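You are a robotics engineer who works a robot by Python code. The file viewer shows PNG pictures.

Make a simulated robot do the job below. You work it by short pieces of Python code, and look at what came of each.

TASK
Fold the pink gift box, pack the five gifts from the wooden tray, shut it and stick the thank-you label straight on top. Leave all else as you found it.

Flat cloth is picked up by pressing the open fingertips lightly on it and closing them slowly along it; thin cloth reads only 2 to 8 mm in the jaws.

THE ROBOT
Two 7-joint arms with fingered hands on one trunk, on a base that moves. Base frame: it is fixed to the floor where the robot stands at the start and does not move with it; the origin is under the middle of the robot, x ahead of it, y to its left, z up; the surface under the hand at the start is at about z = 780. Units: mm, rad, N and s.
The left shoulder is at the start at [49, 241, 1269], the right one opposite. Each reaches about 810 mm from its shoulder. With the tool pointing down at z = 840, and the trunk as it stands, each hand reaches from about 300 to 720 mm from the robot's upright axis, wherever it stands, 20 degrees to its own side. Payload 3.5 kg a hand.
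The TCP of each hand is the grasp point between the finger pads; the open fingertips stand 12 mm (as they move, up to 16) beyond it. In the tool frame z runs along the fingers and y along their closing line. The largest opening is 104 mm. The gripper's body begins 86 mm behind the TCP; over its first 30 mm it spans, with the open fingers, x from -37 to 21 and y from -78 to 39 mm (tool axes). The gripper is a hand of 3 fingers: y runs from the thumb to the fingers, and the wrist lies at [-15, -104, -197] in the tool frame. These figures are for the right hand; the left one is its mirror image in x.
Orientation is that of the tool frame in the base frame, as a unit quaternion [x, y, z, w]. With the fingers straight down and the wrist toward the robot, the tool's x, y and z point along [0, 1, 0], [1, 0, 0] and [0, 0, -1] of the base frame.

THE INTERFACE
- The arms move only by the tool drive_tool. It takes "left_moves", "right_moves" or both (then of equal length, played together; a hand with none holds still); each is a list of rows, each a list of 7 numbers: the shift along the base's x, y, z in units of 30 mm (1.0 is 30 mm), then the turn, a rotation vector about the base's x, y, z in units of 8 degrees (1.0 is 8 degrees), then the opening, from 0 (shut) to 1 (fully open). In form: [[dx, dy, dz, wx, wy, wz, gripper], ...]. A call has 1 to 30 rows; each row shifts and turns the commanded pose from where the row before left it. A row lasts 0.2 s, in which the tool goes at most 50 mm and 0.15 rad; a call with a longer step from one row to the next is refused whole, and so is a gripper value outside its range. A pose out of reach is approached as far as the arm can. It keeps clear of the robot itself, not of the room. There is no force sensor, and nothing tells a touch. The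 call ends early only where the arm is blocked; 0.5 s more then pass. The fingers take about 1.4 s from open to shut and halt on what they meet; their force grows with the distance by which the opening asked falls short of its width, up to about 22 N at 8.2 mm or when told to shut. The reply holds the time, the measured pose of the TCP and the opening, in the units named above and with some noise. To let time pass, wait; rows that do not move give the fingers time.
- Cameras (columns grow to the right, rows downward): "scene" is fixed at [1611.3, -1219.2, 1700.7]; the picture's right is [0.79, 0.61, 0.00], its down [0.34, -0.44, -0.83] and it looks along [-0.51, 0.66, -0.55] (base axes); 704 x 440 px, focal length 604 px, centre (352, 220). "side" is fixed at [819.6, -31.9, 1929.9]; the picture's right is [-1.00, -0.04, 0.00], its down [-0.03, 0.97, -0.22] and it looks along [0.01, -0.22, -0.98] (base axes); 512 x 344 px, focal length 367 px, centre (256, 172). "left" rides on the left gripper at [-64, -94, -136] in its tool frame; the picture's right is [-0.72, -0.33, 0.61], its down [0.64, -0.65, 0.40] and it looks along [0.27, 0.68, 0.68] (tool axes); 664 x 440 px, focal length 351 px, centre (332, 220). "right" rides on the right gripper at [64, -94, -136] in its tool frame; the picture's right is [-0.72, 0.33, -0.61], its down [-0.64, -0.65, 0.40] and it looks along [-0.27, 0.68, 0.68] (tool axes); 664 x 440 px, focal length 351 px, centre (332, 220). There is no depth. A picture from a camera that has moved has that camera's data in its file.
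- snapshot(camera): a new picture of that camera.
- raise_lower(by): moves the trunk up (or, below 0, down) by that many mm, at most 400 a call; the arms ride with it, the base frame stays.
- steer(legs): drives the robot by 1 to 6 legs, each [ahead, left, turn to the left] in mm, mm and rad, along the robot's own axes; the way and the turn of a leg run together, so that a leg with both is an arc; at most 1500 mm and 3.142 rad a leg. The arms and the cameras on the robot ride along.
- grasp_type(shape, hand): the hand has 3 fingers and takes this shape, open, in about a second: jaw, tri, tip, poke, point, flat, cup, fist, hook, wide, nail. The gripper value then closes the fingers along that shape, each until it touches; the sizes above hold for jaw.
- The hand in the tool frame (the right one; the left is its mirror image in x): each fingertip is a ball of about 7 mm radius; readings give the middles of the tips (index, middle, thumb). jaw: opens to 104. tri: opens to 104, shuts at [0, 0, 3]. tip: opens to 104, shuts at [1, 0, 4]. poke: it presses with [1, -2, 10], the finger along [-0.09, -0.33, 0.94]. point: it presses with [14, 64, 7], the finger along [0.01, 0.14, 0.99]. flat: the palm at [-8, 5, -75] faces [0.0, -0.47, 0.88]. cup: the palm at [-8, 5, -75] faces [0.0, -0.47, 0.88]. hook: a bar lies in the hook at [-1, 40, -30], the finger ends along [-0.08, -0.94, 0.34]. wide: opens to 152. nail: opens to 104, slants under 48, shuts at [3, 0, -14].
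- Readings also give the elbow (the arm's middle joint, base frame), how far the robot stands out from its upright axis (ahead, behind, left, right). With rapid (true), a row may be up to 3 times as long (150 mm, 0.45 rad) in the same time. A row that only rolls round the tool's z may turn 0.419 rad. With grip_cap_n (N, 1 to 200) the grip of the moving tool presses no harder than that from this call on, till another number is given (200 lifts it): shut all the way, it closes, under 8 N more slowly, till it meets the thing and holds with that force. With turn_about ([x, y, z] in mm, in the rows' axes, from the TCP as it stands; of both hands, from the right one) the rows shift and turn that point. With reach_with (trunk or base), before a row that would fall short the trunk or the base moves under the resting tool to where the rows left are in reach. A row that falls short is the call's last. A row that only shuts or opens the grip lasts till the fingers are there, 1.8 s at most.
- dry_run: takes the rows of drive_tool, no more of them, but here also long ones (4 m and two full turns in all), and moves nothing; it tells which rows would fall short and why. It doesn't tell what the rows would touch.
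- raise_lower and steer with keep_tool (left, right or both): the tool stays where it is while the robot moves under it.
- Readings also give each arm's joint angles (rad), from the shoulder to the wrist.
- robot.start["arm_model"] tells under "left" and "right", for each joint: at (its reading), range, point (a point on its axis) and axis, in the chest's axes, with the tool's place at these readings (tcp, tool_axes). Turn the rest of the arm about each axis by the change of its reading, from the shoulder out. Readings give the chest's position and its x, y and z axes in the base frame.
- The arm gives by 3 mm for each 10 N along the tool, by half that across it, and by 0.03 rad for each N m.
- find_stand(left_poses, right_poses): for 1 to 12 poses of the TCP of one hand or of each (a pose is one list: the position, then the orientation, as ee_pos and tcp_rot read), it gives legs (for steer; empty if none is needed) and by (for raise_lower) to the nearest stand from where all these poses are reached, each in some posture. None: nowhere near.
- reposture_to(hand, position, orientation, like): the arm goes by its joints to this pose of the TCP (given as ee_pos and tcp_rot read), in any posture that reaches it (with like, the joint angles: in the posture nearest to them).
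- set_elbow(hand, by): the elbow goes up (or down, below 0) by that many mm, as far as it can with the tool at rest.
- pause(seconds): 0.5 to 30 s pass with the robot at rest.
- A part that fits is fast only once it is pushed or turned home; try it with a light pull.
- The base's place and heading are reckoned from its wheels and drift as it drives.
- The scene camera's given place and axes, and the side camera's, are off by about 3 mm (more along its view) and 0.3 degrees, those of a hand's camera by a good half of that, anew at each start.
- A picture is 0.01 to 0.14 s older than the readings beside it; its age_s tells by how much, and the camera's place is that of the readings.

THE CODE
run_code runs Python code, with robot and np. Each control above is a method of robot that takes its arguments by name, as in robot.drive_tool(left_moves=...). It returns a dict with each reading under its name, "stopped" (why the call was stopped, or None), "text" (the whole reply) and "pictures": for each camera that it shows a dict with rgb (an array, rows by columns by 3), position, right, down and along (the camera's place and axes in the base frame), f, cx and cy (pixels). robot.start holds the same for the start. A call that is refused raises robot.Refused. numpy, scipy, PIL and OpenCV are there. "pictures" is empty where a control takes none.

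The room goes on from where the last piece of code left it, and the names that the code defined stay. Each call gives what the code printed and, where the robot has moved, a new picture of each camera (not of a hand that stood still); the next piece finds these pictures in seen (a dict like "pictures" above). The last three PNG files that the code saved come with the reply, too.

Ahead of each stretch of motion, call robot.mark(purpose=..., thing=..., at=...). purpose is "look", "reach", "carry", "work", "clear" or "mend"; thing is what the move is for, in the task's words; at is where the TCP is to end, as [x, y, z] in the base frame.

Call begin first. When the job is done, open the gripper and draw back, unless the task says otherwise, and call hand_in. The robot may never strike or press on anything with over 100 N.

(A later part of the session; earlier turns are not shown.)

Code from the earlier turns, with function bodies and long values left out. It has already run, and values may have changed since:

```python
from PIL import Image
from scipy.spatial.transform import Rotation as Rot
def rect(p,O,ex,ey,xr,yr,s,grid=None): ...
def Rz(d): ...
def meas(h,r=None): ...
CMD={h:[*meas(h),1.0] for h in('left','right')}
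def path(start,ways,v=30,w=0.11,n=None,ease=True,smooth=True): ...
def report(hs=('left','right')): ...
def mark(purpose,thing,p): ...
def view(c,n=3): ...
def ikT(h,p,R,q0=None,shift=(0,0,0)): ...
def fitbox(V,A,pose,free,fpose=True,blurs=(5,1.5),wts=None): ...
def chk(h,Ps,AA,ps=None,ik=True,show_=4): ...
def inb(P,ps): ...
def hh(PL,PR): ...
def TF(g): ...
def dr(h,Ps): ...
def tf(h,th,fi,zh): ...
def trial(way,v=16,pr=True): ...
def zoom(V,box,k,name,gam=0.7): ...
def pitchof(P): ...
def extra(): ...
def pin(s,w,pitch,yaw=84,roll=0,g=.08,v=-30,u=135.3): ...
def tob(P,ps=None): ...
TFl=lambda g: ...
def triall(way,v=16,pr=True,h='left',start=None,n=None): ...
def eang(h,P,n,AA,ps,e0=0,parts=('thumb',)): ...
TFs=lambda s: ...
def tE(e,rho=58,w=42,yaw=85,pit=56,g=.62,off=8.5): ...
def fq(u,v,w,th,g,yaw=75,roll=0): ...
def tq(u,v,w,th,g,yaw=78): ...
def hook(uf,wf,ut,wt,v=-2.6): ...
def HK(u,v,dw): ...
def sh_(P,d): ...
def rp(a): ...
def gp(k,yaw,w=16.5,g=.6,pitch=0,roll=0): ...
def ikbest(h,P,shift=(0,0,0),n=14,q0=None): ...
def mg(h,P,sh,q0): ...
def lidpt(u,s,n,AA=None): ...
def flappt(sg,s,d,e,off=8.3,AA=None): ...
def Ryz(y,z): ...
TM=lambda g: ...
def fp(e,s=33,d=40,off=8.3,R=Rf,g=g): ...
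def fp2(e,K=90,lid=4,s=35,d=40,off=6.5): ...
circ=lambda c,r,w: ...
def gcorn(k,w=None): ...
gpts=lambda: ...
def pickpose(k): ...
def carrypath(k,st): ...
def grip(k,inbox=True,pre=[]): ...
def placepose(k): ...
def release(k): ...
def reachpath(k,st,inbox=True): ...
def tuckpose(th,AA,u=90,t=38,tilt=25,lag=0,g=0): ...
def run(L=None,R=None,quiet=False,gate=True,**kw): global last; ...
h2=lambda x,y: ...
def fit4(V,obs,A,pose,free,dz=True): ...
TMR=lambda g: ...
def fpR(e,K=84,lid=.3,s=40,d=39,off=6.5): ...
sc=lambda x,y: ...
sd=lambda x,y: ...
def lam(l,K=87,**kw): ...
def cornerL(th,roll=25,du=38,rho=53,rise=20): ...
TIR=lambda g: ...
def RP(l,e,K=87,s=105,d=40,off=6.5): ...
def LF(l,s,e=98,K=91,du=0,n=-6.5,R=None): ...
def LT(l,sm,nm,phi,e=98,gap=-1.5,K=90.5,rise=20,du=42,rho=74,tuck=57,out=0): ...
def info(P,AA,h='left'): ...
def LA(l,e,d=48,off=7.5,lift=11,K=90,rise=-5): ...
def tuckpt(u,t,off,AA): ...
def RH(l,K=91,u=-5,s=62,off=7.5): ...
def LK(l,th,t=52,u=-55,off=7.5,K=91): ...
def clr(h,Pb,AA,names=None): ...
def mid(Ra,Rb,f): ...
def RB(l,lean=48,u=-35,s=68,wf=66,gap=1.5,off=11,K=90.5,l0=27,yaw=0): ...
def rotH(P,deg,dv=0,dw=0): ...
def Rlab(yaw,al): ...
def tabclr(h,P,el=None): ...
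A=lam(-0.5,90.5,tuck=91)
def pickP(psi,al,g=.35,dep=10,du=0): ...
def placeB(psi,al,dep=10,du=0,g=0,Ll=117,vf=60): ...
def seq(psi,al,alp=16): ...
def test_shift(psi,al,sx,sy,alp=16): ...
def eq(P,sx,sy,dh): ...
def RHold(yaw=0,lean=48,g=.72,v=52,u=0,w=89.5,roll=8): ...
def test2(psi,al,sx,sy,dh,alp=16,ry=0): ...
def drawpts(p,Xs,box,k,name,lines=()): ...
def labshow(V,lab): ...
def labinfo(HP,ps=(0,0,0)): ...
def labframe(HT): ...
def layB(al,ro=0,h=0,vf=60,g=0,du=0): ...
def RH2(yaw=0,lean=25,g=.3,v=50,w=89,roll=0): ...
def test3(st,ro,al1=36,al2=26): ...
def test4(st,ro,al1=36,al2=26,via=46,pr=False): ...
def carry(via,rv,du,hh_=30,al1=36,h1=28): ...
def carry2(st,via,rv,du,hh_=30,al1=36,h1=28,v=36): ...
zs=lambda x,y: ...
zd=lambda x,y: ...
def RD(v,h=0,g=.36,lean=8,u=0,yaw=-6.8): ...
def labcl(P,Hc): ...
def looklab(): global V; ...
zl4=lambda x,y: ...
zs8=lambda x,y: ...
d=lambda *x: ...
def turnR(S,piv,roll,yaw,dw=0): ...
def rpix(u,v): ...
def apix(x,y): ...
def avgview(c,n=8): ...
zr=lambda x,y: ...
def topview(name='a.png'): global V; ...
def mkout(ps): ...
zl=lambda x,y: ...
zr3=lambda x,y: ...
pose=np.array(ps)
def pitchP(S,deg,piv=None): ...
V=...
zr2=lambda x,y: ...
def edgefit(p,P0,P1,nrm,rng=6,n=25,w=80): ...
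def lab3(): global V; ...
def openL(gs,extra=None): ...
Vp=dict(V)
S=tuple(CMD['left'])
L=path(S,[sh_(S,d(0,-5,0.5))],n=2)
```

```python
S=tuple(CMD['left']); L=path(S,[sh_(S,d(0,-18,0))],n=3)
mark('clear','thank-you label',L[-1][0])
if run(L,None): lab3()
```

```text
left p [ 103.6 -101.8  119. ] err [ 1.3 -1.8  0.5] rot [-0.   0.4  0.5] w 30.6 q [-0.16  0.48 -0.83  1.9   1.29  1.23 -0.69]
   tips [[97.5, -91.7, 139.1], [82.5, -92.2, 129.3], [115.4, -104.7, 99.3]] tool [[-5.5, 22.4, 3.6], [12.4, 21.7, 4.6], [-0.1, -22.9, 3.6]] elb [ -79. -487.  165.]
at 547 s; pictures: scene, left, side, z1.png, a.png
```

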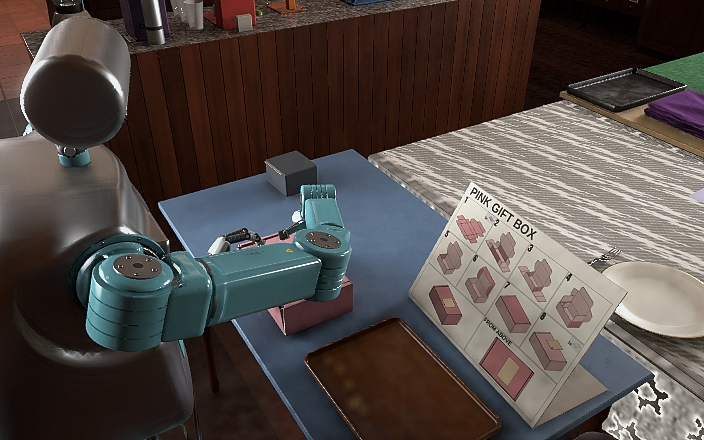

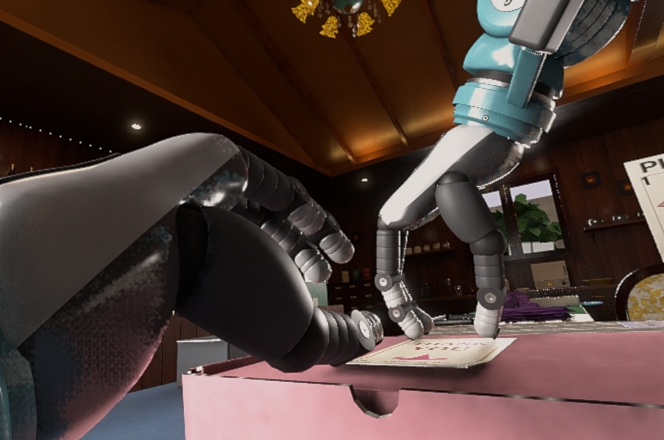

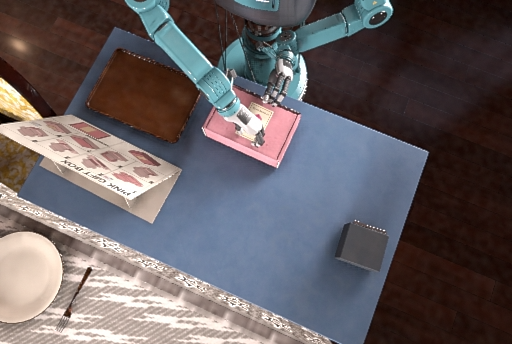

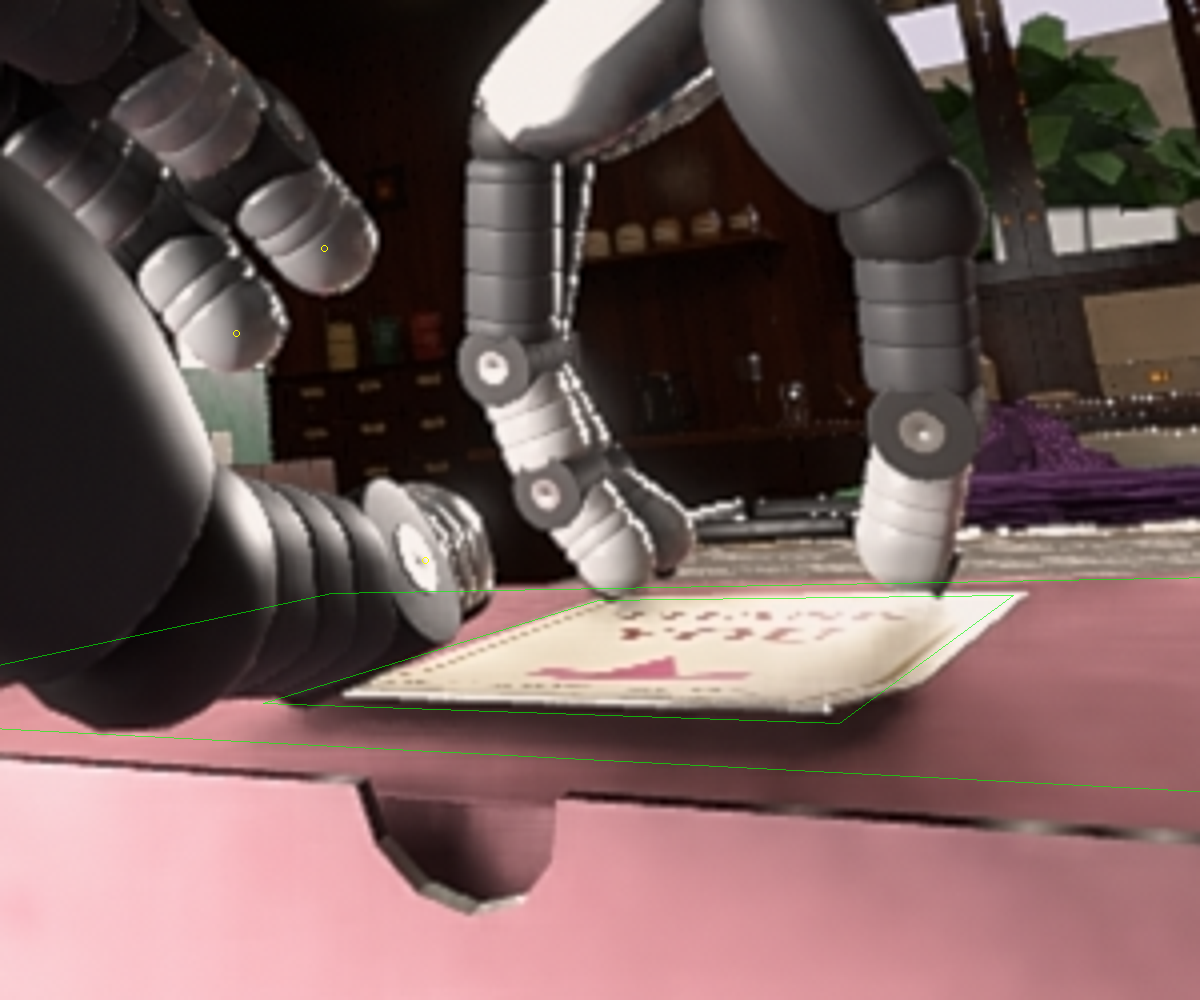

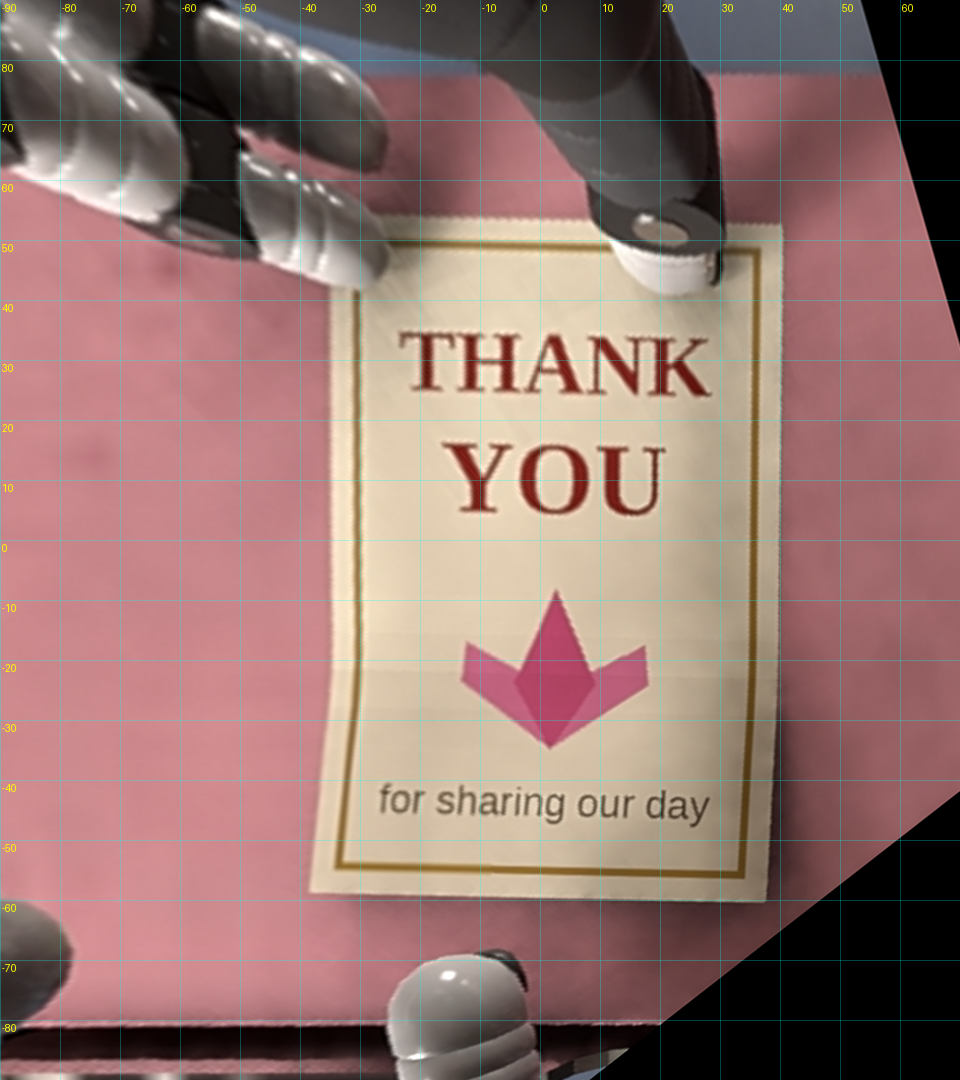

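```python
def PD(v,h,g=.36,u=-0.5):
    P=inb(RD(v,h=h,g=g,u=u),pose); piv=P[0]+P[1]@np.array([3,0,3.5]); return turnR(P,piv,0.5,0)
S=tuple(CMD['left'])
LE=(S[0]+np.array([-85,-85,70.]),S[1],1.0)
L=path(S,[(S[0]+np.array([-10,-25,14.]),S[1],0.3),(S[0]+np.array([-45,-58,45.]),S[1],0.55),LE],v=24)
SR=tuple(CMD['right'])
R=path(SR,[sh_(SR,(0,0,13)),PD(22,14),PD(0,9),PD(0,2),PD(0,-3.5)],v=11)
R=R+[R[-1]]
print(len(L),len(R), min(clr('left',tob(P),A,['lid','F','SL'])[:1] or [(0,99)] for P in L[:1]), [ (clr('left',tob(P),A,['lid','F','SL'])[:1]) for P in L])
n=max(len(L),len(R)); print([hh(L[min(i,len(L)-1)],R[min(i,len(R)-1)])[0] for i in range(n)])
mark('work','thank-you label',R[-1][0])
if run(L,R): lab3()
```

```text
8 9 [((np.str_('thumb'), 'F'), 18)] [[((np.str_('thumb'), 'F'), 18)], [], [], [], [], [], [], []]
[86, 100, 105, 109, 114, 124, 138, 145, 145]
left p [  18.4 -185.   188.1] err [ 1.1 -0.  -0.4] rot [-0.3  0.3  0.4] w 97.4 q [-0.51  0.89 -0.73  2.31  1.31  1.4  -0.66]
   tips [[-2.5, -165.6, 232.9], [-20.9, -165.4, 229.7], [47.9, -199.9, 139.9]] tool [[-5.8, 52.6, 4.2], [11.7, 59.2, 3.8], [-0.2, -58.4, 1.7]] elb [-181. -535.  260.]
right p [119.3 -28.9  91.1] err [ 0.8 -0.8  2.9] rot [ 0.3  0.4 -0.5] w 39.3 q [ 1.19 -0.02 -1.42  1.3  -2.14  0.91  2.99]
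   tips [[93.5, -29.3, 85.9], [95.8, -13.5, 89.2], [146.2, -32.7, 88.2]] tool [[5.3, 25.3, 4.9], [-11.0, 25.6, 3.9], [-0.2, -27.2, 2.5]] elb [ 485. -160.  299.]
at 553 s; pictures: scene, right, left, side, z1.png, a.png
```

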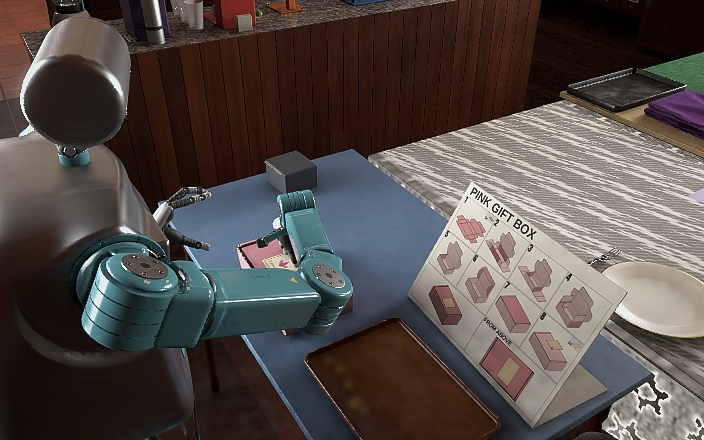

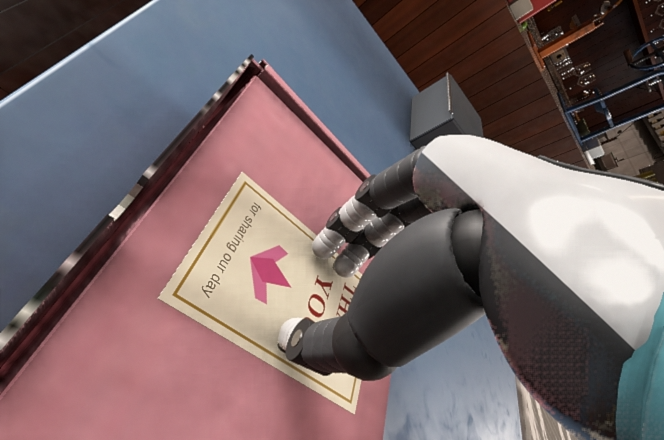

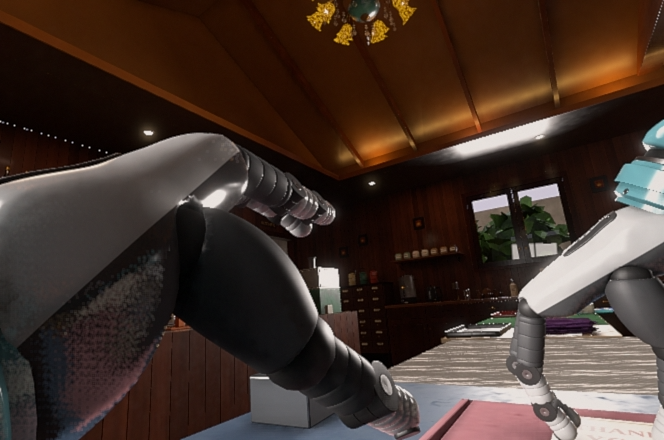

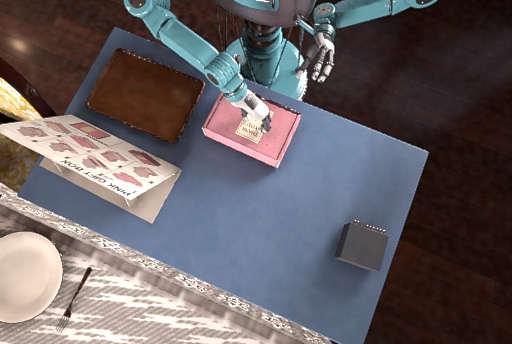

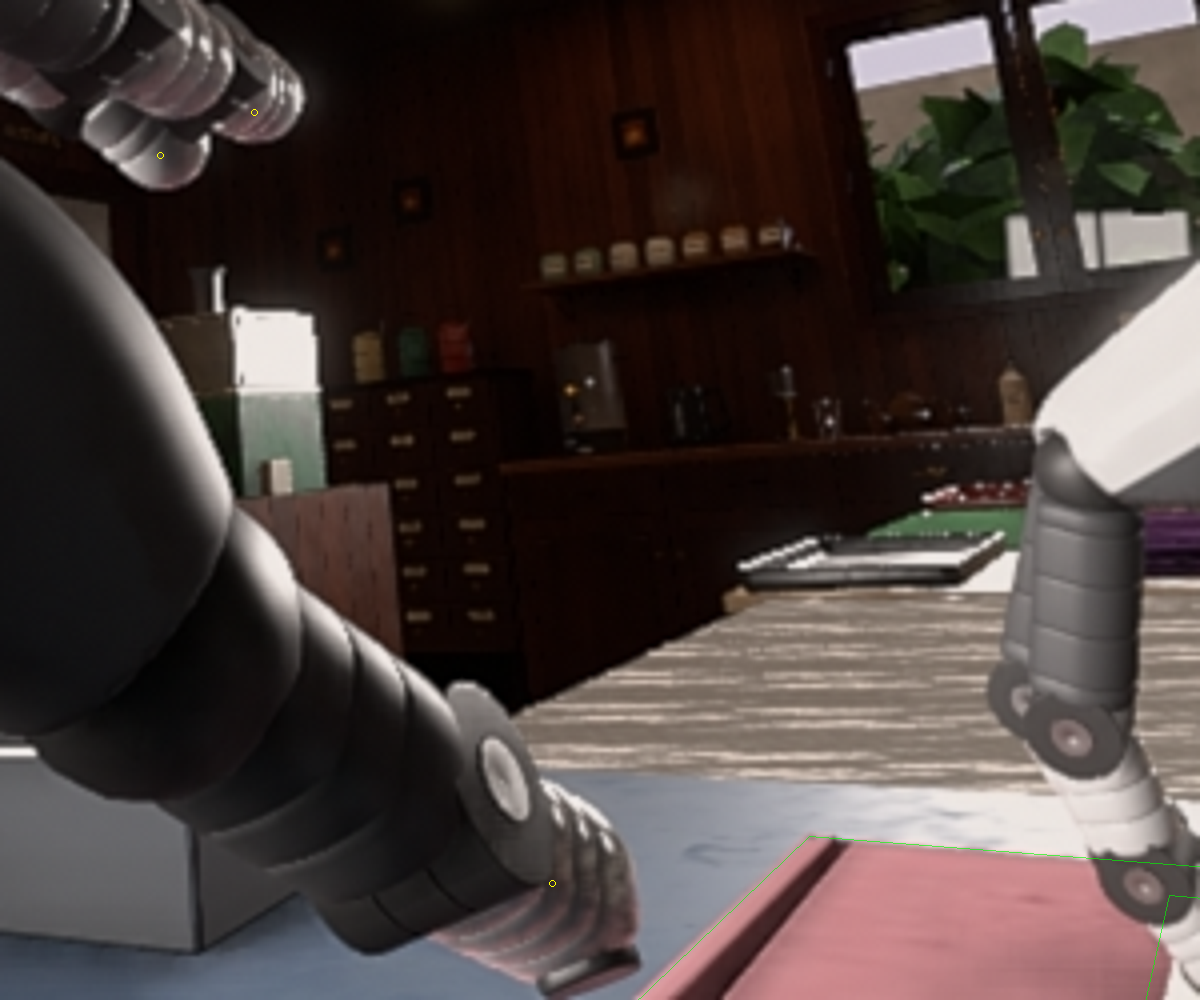

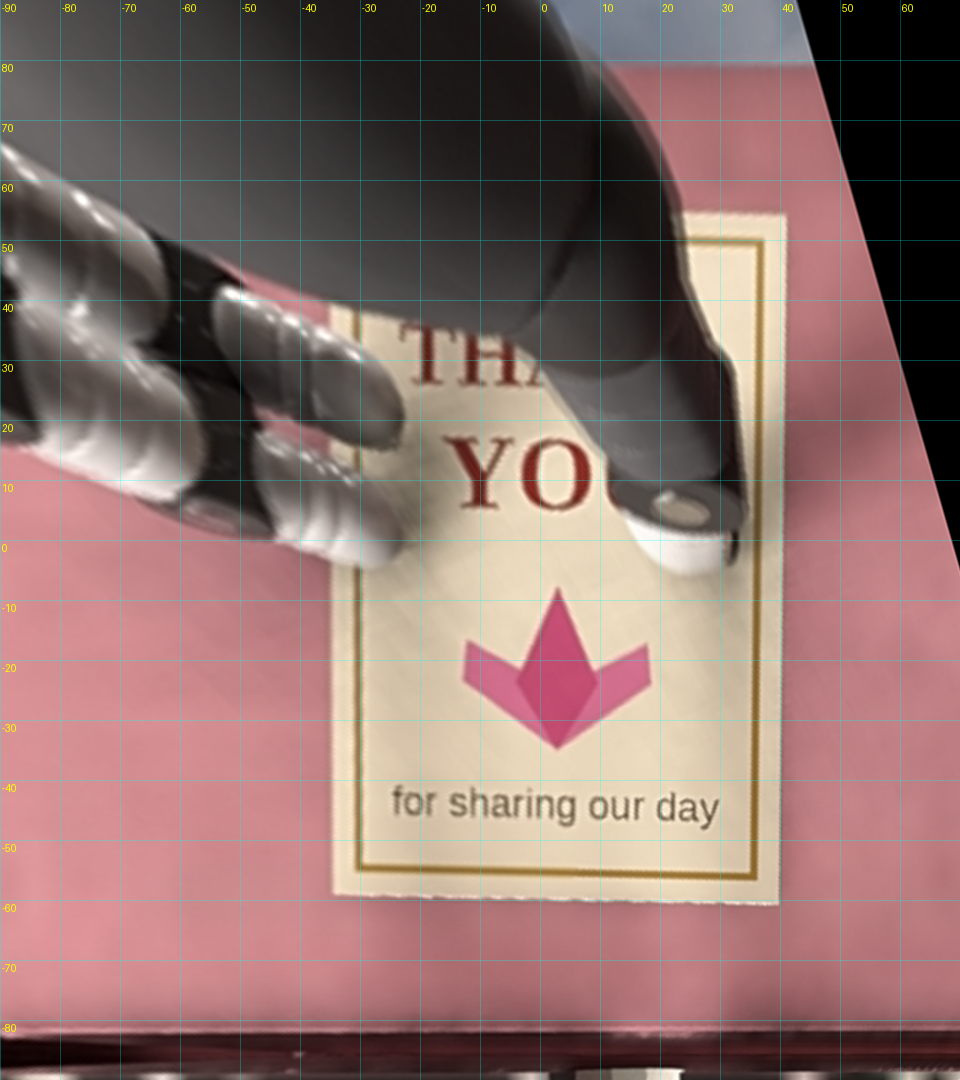

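```python
def PD2(v,h,g=.36,u=1.0,yaw=-6.8,lean=8):
    P=inb(RD(v,h=h,g=g,u=u,yaw=yaw,lean=lean),pose); piv=P[0]+P[1]@np.array([3,0,3.5])
    M=Rot.from_rotvec(-P[1][:,0]*np.radians(0.0)).as_matrix()
    return turnR(P,piv,0.7,0)
for yaw in (-30,-20,-6.8,5,20):
    for lean in (0,8,16):
        P=PD2(-42,0,yaw=yaw,lean=lean); q,e,er,el=ikT('right',P[0],P[1]); print(yaw,lean,np.round(q,2),round(e,1),round(er,3))
```

```text
-30 0 [ 0.6  -0.27 -0.75  1.48 -2.83  1.36  2.97] 6.4 0.045
-30 8 [ 0.65 -0.22 -0.83  1.49 -2.83  1.33  2.97] 15.3 0.107
-30 16 [ 0.71 -0.18 -0.92  1.5  -2.83  1.31  2.97] 24.5 0.171
-20 0 [ 0.72 -0.18 -0.89  1.45 -2.64  1.31  2.97] 0.0 0.0
-20 8 [ 0.68 -0.19 -0.93  1.52 -2.8   1.32  2.97] 0.0 0.0
-20 16 [ 0.72 -0.16 -1.01  1.54 -2.83  1.29  2.97] 7.9 0.055
-6.8 0 [ 0.9  -0.1  -1.04  1.36 -2.31  1.21  2.82] 0.0 0.0
-6.8 8 [ 0.81 -0.12 -1.01  1.46 -2.52  1.24  2.81] 0.0 0.0
-6.8 16 [ 0.74 -0.12 -1.03  1.55 -2.7   1.24  2.8 ] 0.0 0.0
5 0 [ 1.15 -0.05 -1.33  1.24 -1.88  1.02  2.66] 0.0 0.0
5 8 [ 0.99 -0.05 -1.18  1.38 -2.2   1.11  2.67] 0.0 0.0
5 16 [ 0.87 -0.06 -1.12  1.5  -2.43  1.15  2.65] 0.0 0.0
20 0 [ 1.29 -0.11 -1.49  1.05 -1.49  1.01  2.26] 0.0 0.0
20 8 [ 1.23 -0.04 -1.45  1.24 -1.71  0.95  2.37] 0.0 0.0
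20 16 [ 1.12  0.01 -1.36  1.39 -1.99  0.96  2.42] 0.0 0.0
at 553 s; pictures: none, as the robot has not moved
```

```python
SR=tuple(CMD['right'])
R=path(SR,[sh_(SR,(0,0,11)),PD2(-20,13,yaw=1),PD2(-41,9,yaw=8),PD2(-41,2,yaw=8),PD2(-41,-4,yaw=8)],v=11)
R=R+[R[-1]]
mark('work','thank-you label',R[-1][0])
if run(None,R):
    V['right']=avgview('right',3)
    rect(V['right'],(pose[0],pose[1],80.5),Rz(pose[2])[:,0],Rz(pose[2])[:,1],(-130,90),(-110,90),5,grid=10).save('a.png')
```

```text
right p [118.4 -70.   90.6] err [ 0.5 -0.9  2.9] rot [ 0.6  0.2 -0.5] w 38.4 q [ 1.18  0.01 -1.43  1.38 -1.99  0.93  2.73]
   tips [[93.6, -76.9, 85.3], [91.8, -61.0, 88.8], [144.2, -66.9, 87.4]] tool [[5.3, 25.3, 4.9], [-11.0, 25.6, 3.9], [-0.2, -26.0, 2.9]] elb [ 492. -166.  294.]
at 558 s; pictures: scene, right, side, a.png
```

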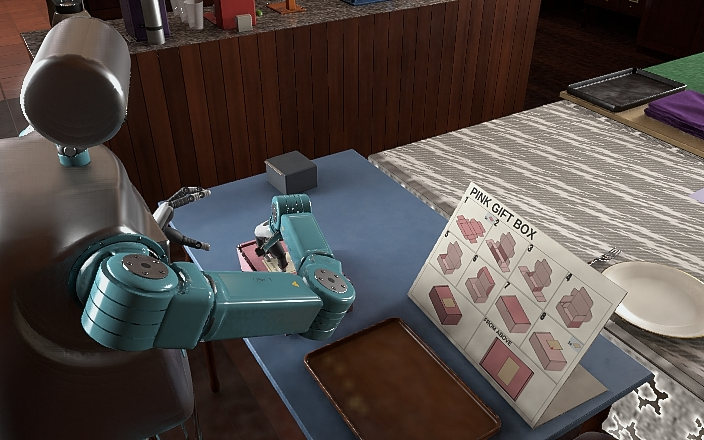

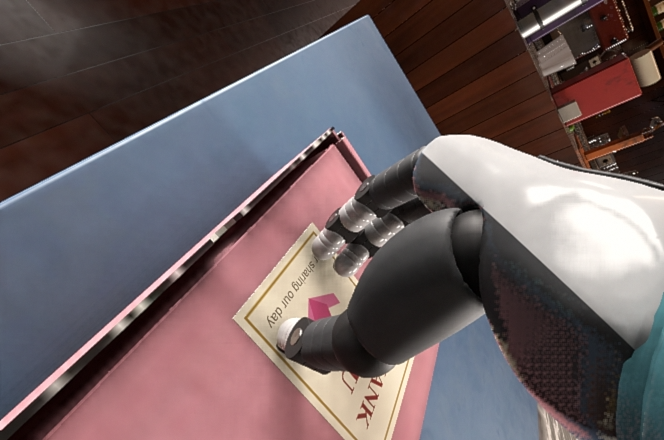

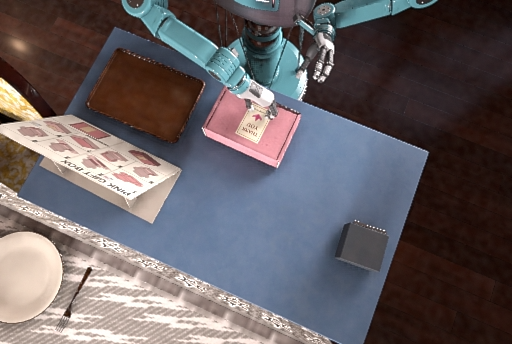

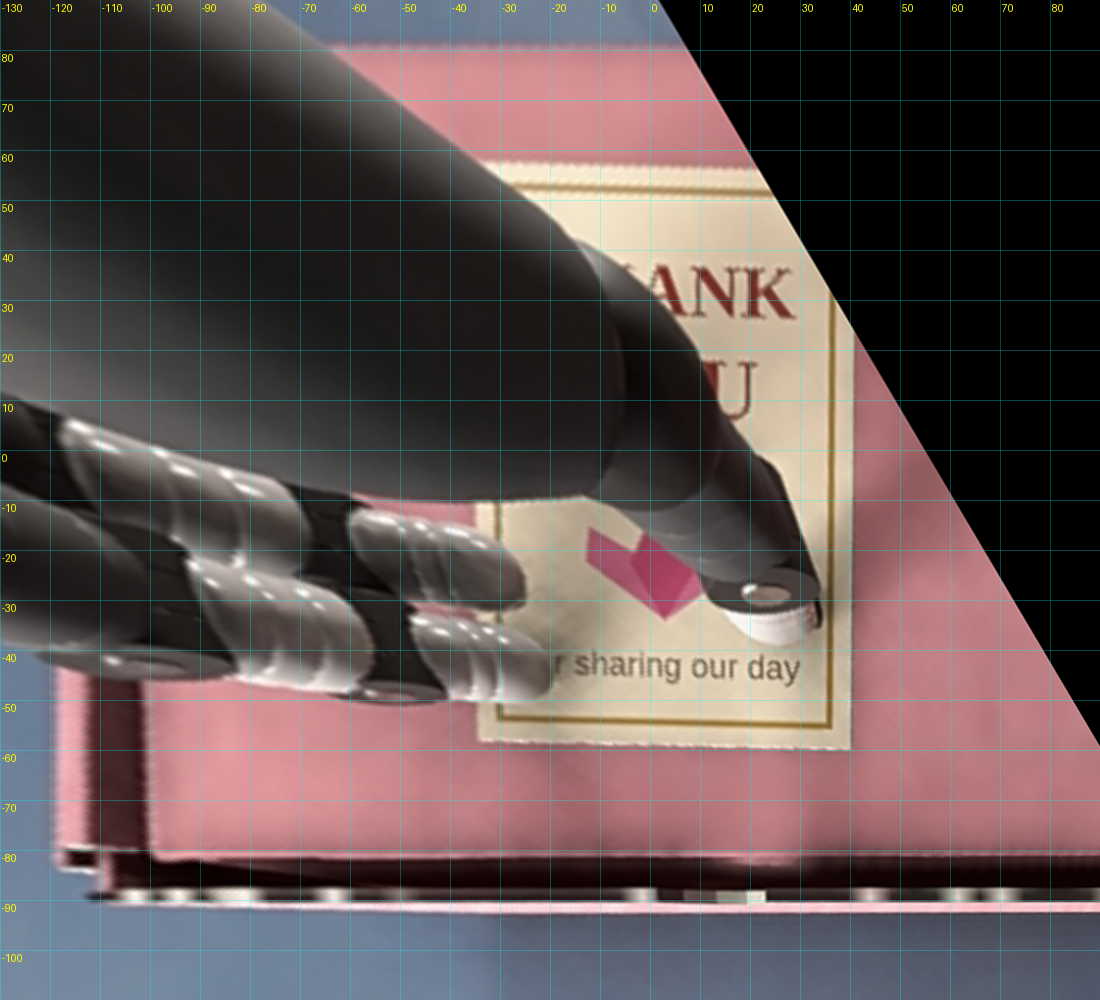

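```python
def errz(n=6):
    o=[]
    for _ in range(n):
        r=robot.snapshot(camera='right'); o.append(meas('right',r)[0]-CMD['right'][0])
    return np.mean(o,0).round(2)
try: print('before',errz())
except Exception as e: print('no reading in snapshot',e)
R=[PD2(-41,-6.5,yaw=8)]*2
mark('work','thank-you label',R[-1][0])
if run(None,R):
    try: print('after',errz())
    except Exception as e: pass
    V['right']=avgview('right',3)
    rect(V['right'],(pose[0],pose[1],80.5),Rz(pose[2])[:,0],Rz(pose[2])[:,1],(-130,90),(-110,90),5,grid=10).save('a.png')
```

```text
no reading in snapshot 'right_ee_pos'
right p [118.3 -71.1  88.9] err [ 0.3 -2.   3.7] rot [ 0.6  0.2 -0.5] w 39.7 q [ 1.18  0.01 -1.43  1.38 -1.99  0.92  2.73]
   tips [[93.4, -78.0, 83.6], [91.7, -62.2, 87.1], [145.2, -68.4, 86.7]] tool [[5.3, 25.3, 4.9], [-11.0, 25.6, 3.9], [0.1, -27.1, 1.8]] elb [ 492. -162.  293.]
at 564 s; pictures: scene, side, a.png
```

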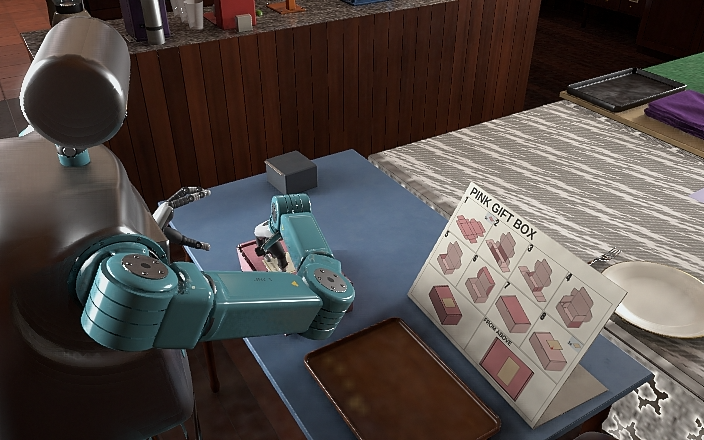

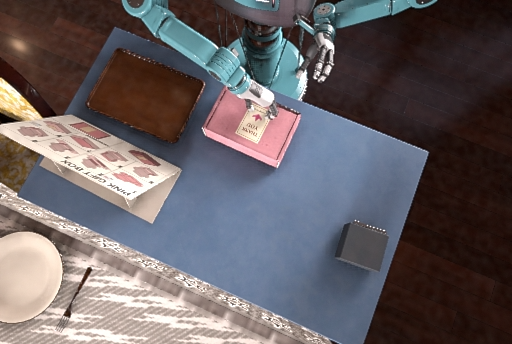

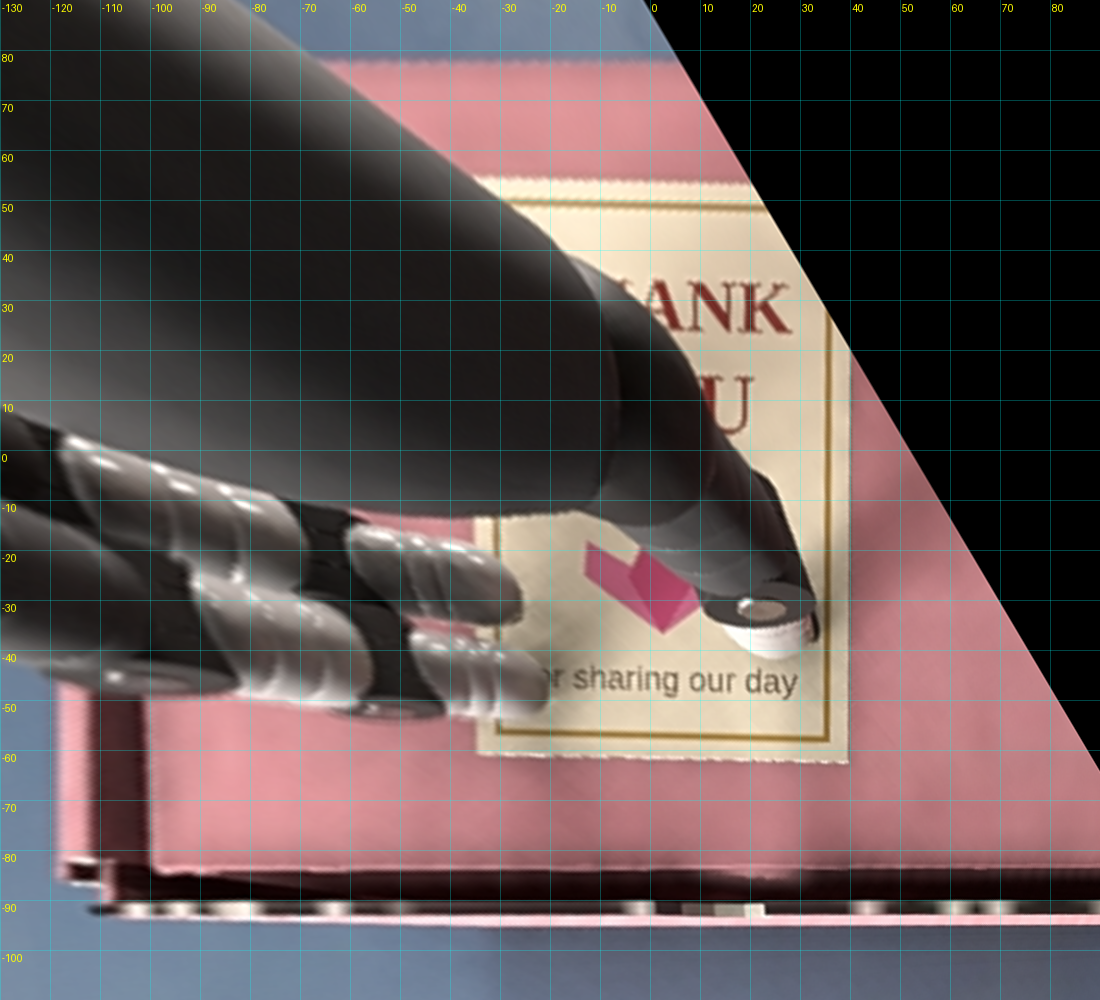

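```python
def PN(v,h,g=.06):
    P=inb(RD(v,h=h,g=g,u=2,yaw=6),pose); piv=P[0]+P[1]@np.array([3,0,3.5]); return turnR(P,piv,2.5,0)
SR=tuple(CMD['right'])
up=sh_(SR,(0,0,14))
R=[sh_(SR,(0,0,8)),up,(PN(-41,9)[0],mid(up[1],PN(0,0)[1],.5),.21),PN(-41,8),PN(-41,3),PN(-41,-2),PN(-41,-6),PN(-41,-6),PN(-41,-6),
   PN(-41,2),PN(-33,9),PN(-17,11),PN(-3,8),PN(-1,2),PN(-1,-2),PN(-1,-5),PN(-1,-5),PN(-1,-5),
   PN(-1,3),PN(7,9),PN(22,11),PN(36,8),PN(38,2),PN(38,-1.5),PN(38,-4),PN(38,-4)]
mark('work','thank-you label',R[-1][0])
if run(None,R):
    V['right']=avgview('right',3)
    rect(V['right'],(pose[0],pose[1],80.5),Rz(pose[2])[:,0],Rz(pose[2])[:,1],(-130,90),(-110,90),5,grid=10).save('a.png')
```

```text
right p [123.    9.   92.9] err [ 1.1 -0.8  5.2] rot [ 0.5  0.  -0.4] w 6.4 q [ 1.29 -0.08 -1.47  0.99 -1.66  0.82  2.4 ]
   tips [[113.4, 3.0, 88.5], [112.0, 19.8, 90.4], [133.5, 10.8, 89.4]] tool [[6.1, 9.8, 3.9], [-10.9, 10.2, 4.6], [-0.6, -10.7, 3.2]] elb [ 465. -153.  325.]
at 573 s; pictures: scene, right, side, a.png
```

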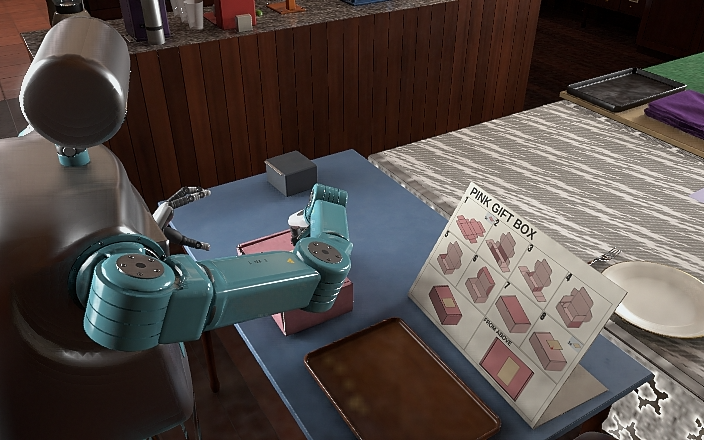

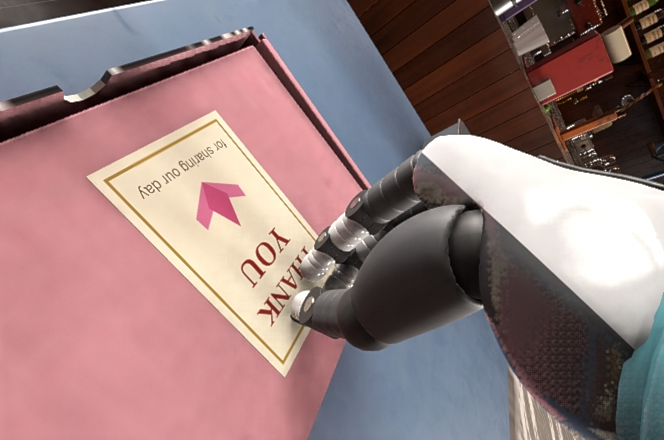

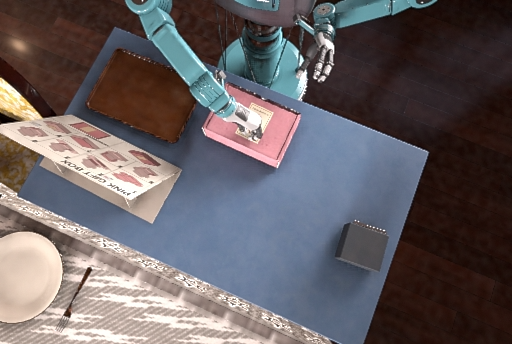

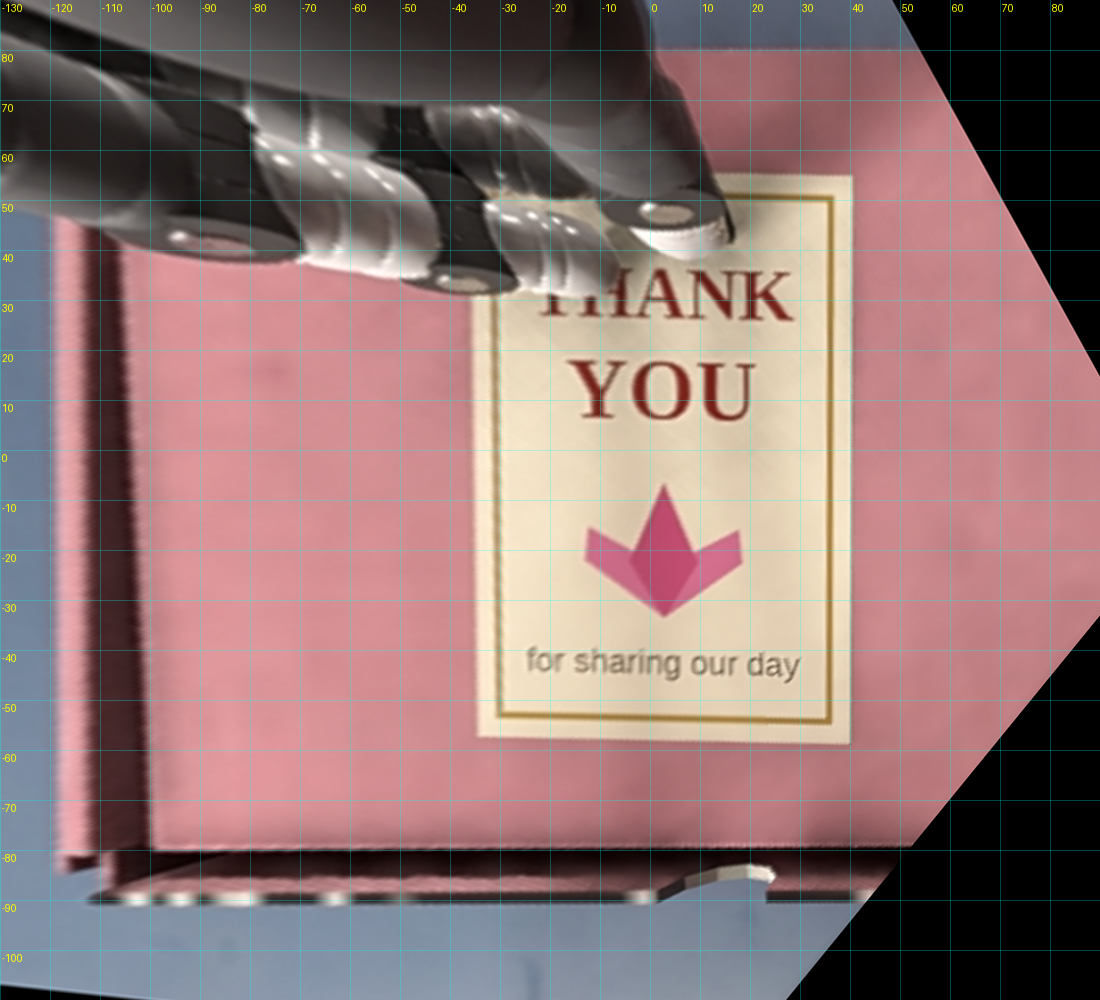

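```python
p=view('scene',10)
zoom(p,(400,170,640,430),5,'z1.png',gam=0.8)
zoom(p,(515,290,610,385),12,'z2.png',gam=0.8)
```

```text
at 579 s; pictures: z1.png, z2.png
```

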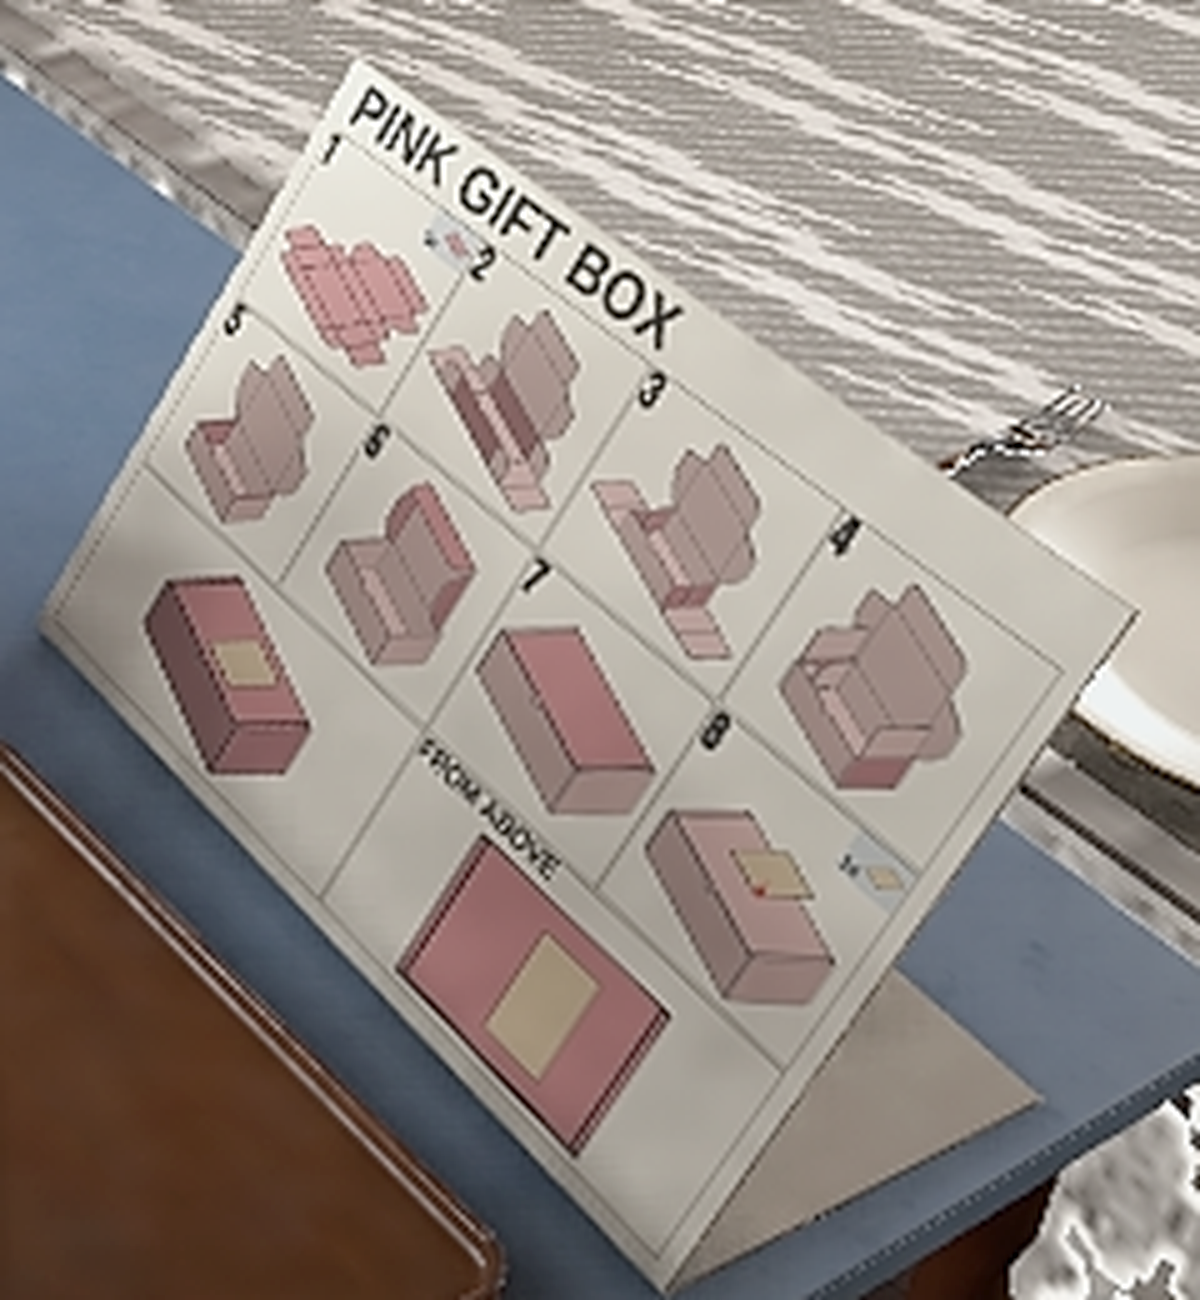

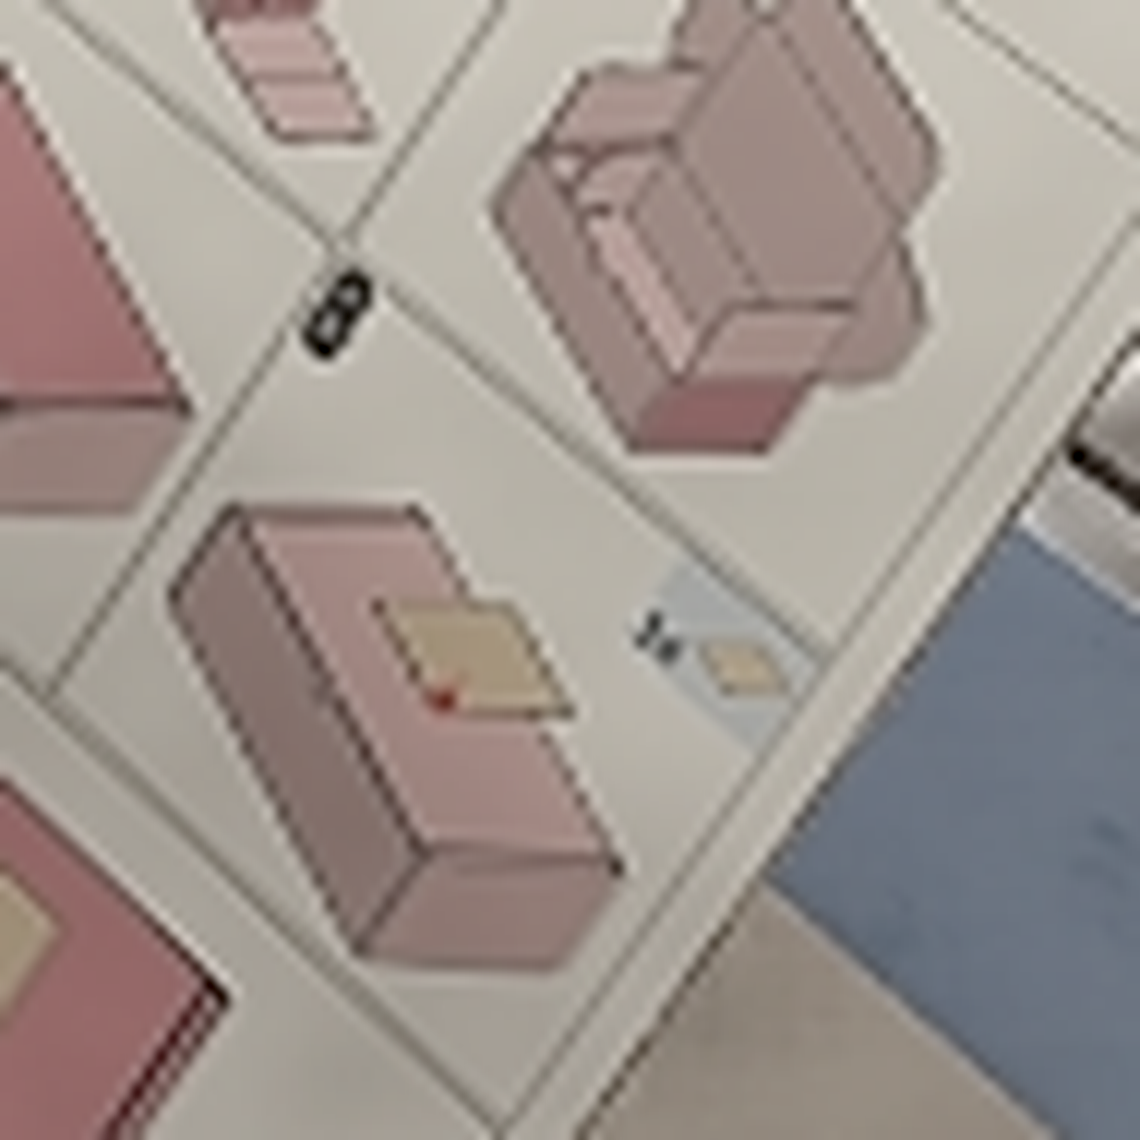

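```python
SR=tuple(CMD['right'])
RE=(np.array([290,-110,260.]),Rz(25)@SR[1],1.0)
R=path(SR,[sh_(SR,(0,0,18)),(SR[0]+np.array([25,-15,70]),Rz(5)@SR[1],0.35),RE],v=28)
print(dr('right',R)); chk('right',R[1:],A)
mark('clear','thank-you label',RE[0])
if run(None,R):
    V={c:view(c,4) for c in ('scene','side','left','right')}
    A2,ps=fitbox({c:V[c] for c in ('scene','side')},A,pose,['F','lid'],fpose=True)
    TG,LID=mkout(ps)
    a=drawpts(V['side'],[],(195,75,305,175),8,None,[TG]); b=drawpts(V['scene'],[],(230,220,365,340),7,None,[TG])
    im=Image.new('RGB',(a.width+b.width,max(a.height,b.height))); im.paste(a,(0,0)); im.paste(b,(a.width,0)); im.save('z3.png')
```

```text
every row is in reach
 chk right 11 ikerr 0 []
right p [ 292.3 -110.9  260.4] err [ 2.3 -0.9  0.4] rot [ 0.5  0.  -0.5] w 93.9 q [ 1.52  0.57 -1.32  1.93 -1.28  1.17  2.33]
   tips [[247.6, -141.2, 257.6], [239.5, -126.8, 260.9], [339.9, -85.0, 255.8]] tool [[6.0, 53.5, 4.1], [-10.8, 53.9, 3.3], [0.3, -54.4, 2.4]] elb [ 658. -158.  403.]
pose [127.  -30.6  -2.3] {'K': 90.5, 'lid': 90.0, 'F': 84.3, 'tuck': 91.0, 'eFL': 90.0, 'eFR': 90.0, 'eKR': 90.0, 'eKL': 90.0, 'dL': 88.0, 'dR': 88.0, 'SR': 90.0, 'tl': 0.0, 'rR': 85.0, 'IR': 95.0, 'SL': 90.0, 'tr': 0.0, 'rL': 85.0, 'IL': 95.0}
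at 594 s; pictures: scene, right, side, z3.png
```

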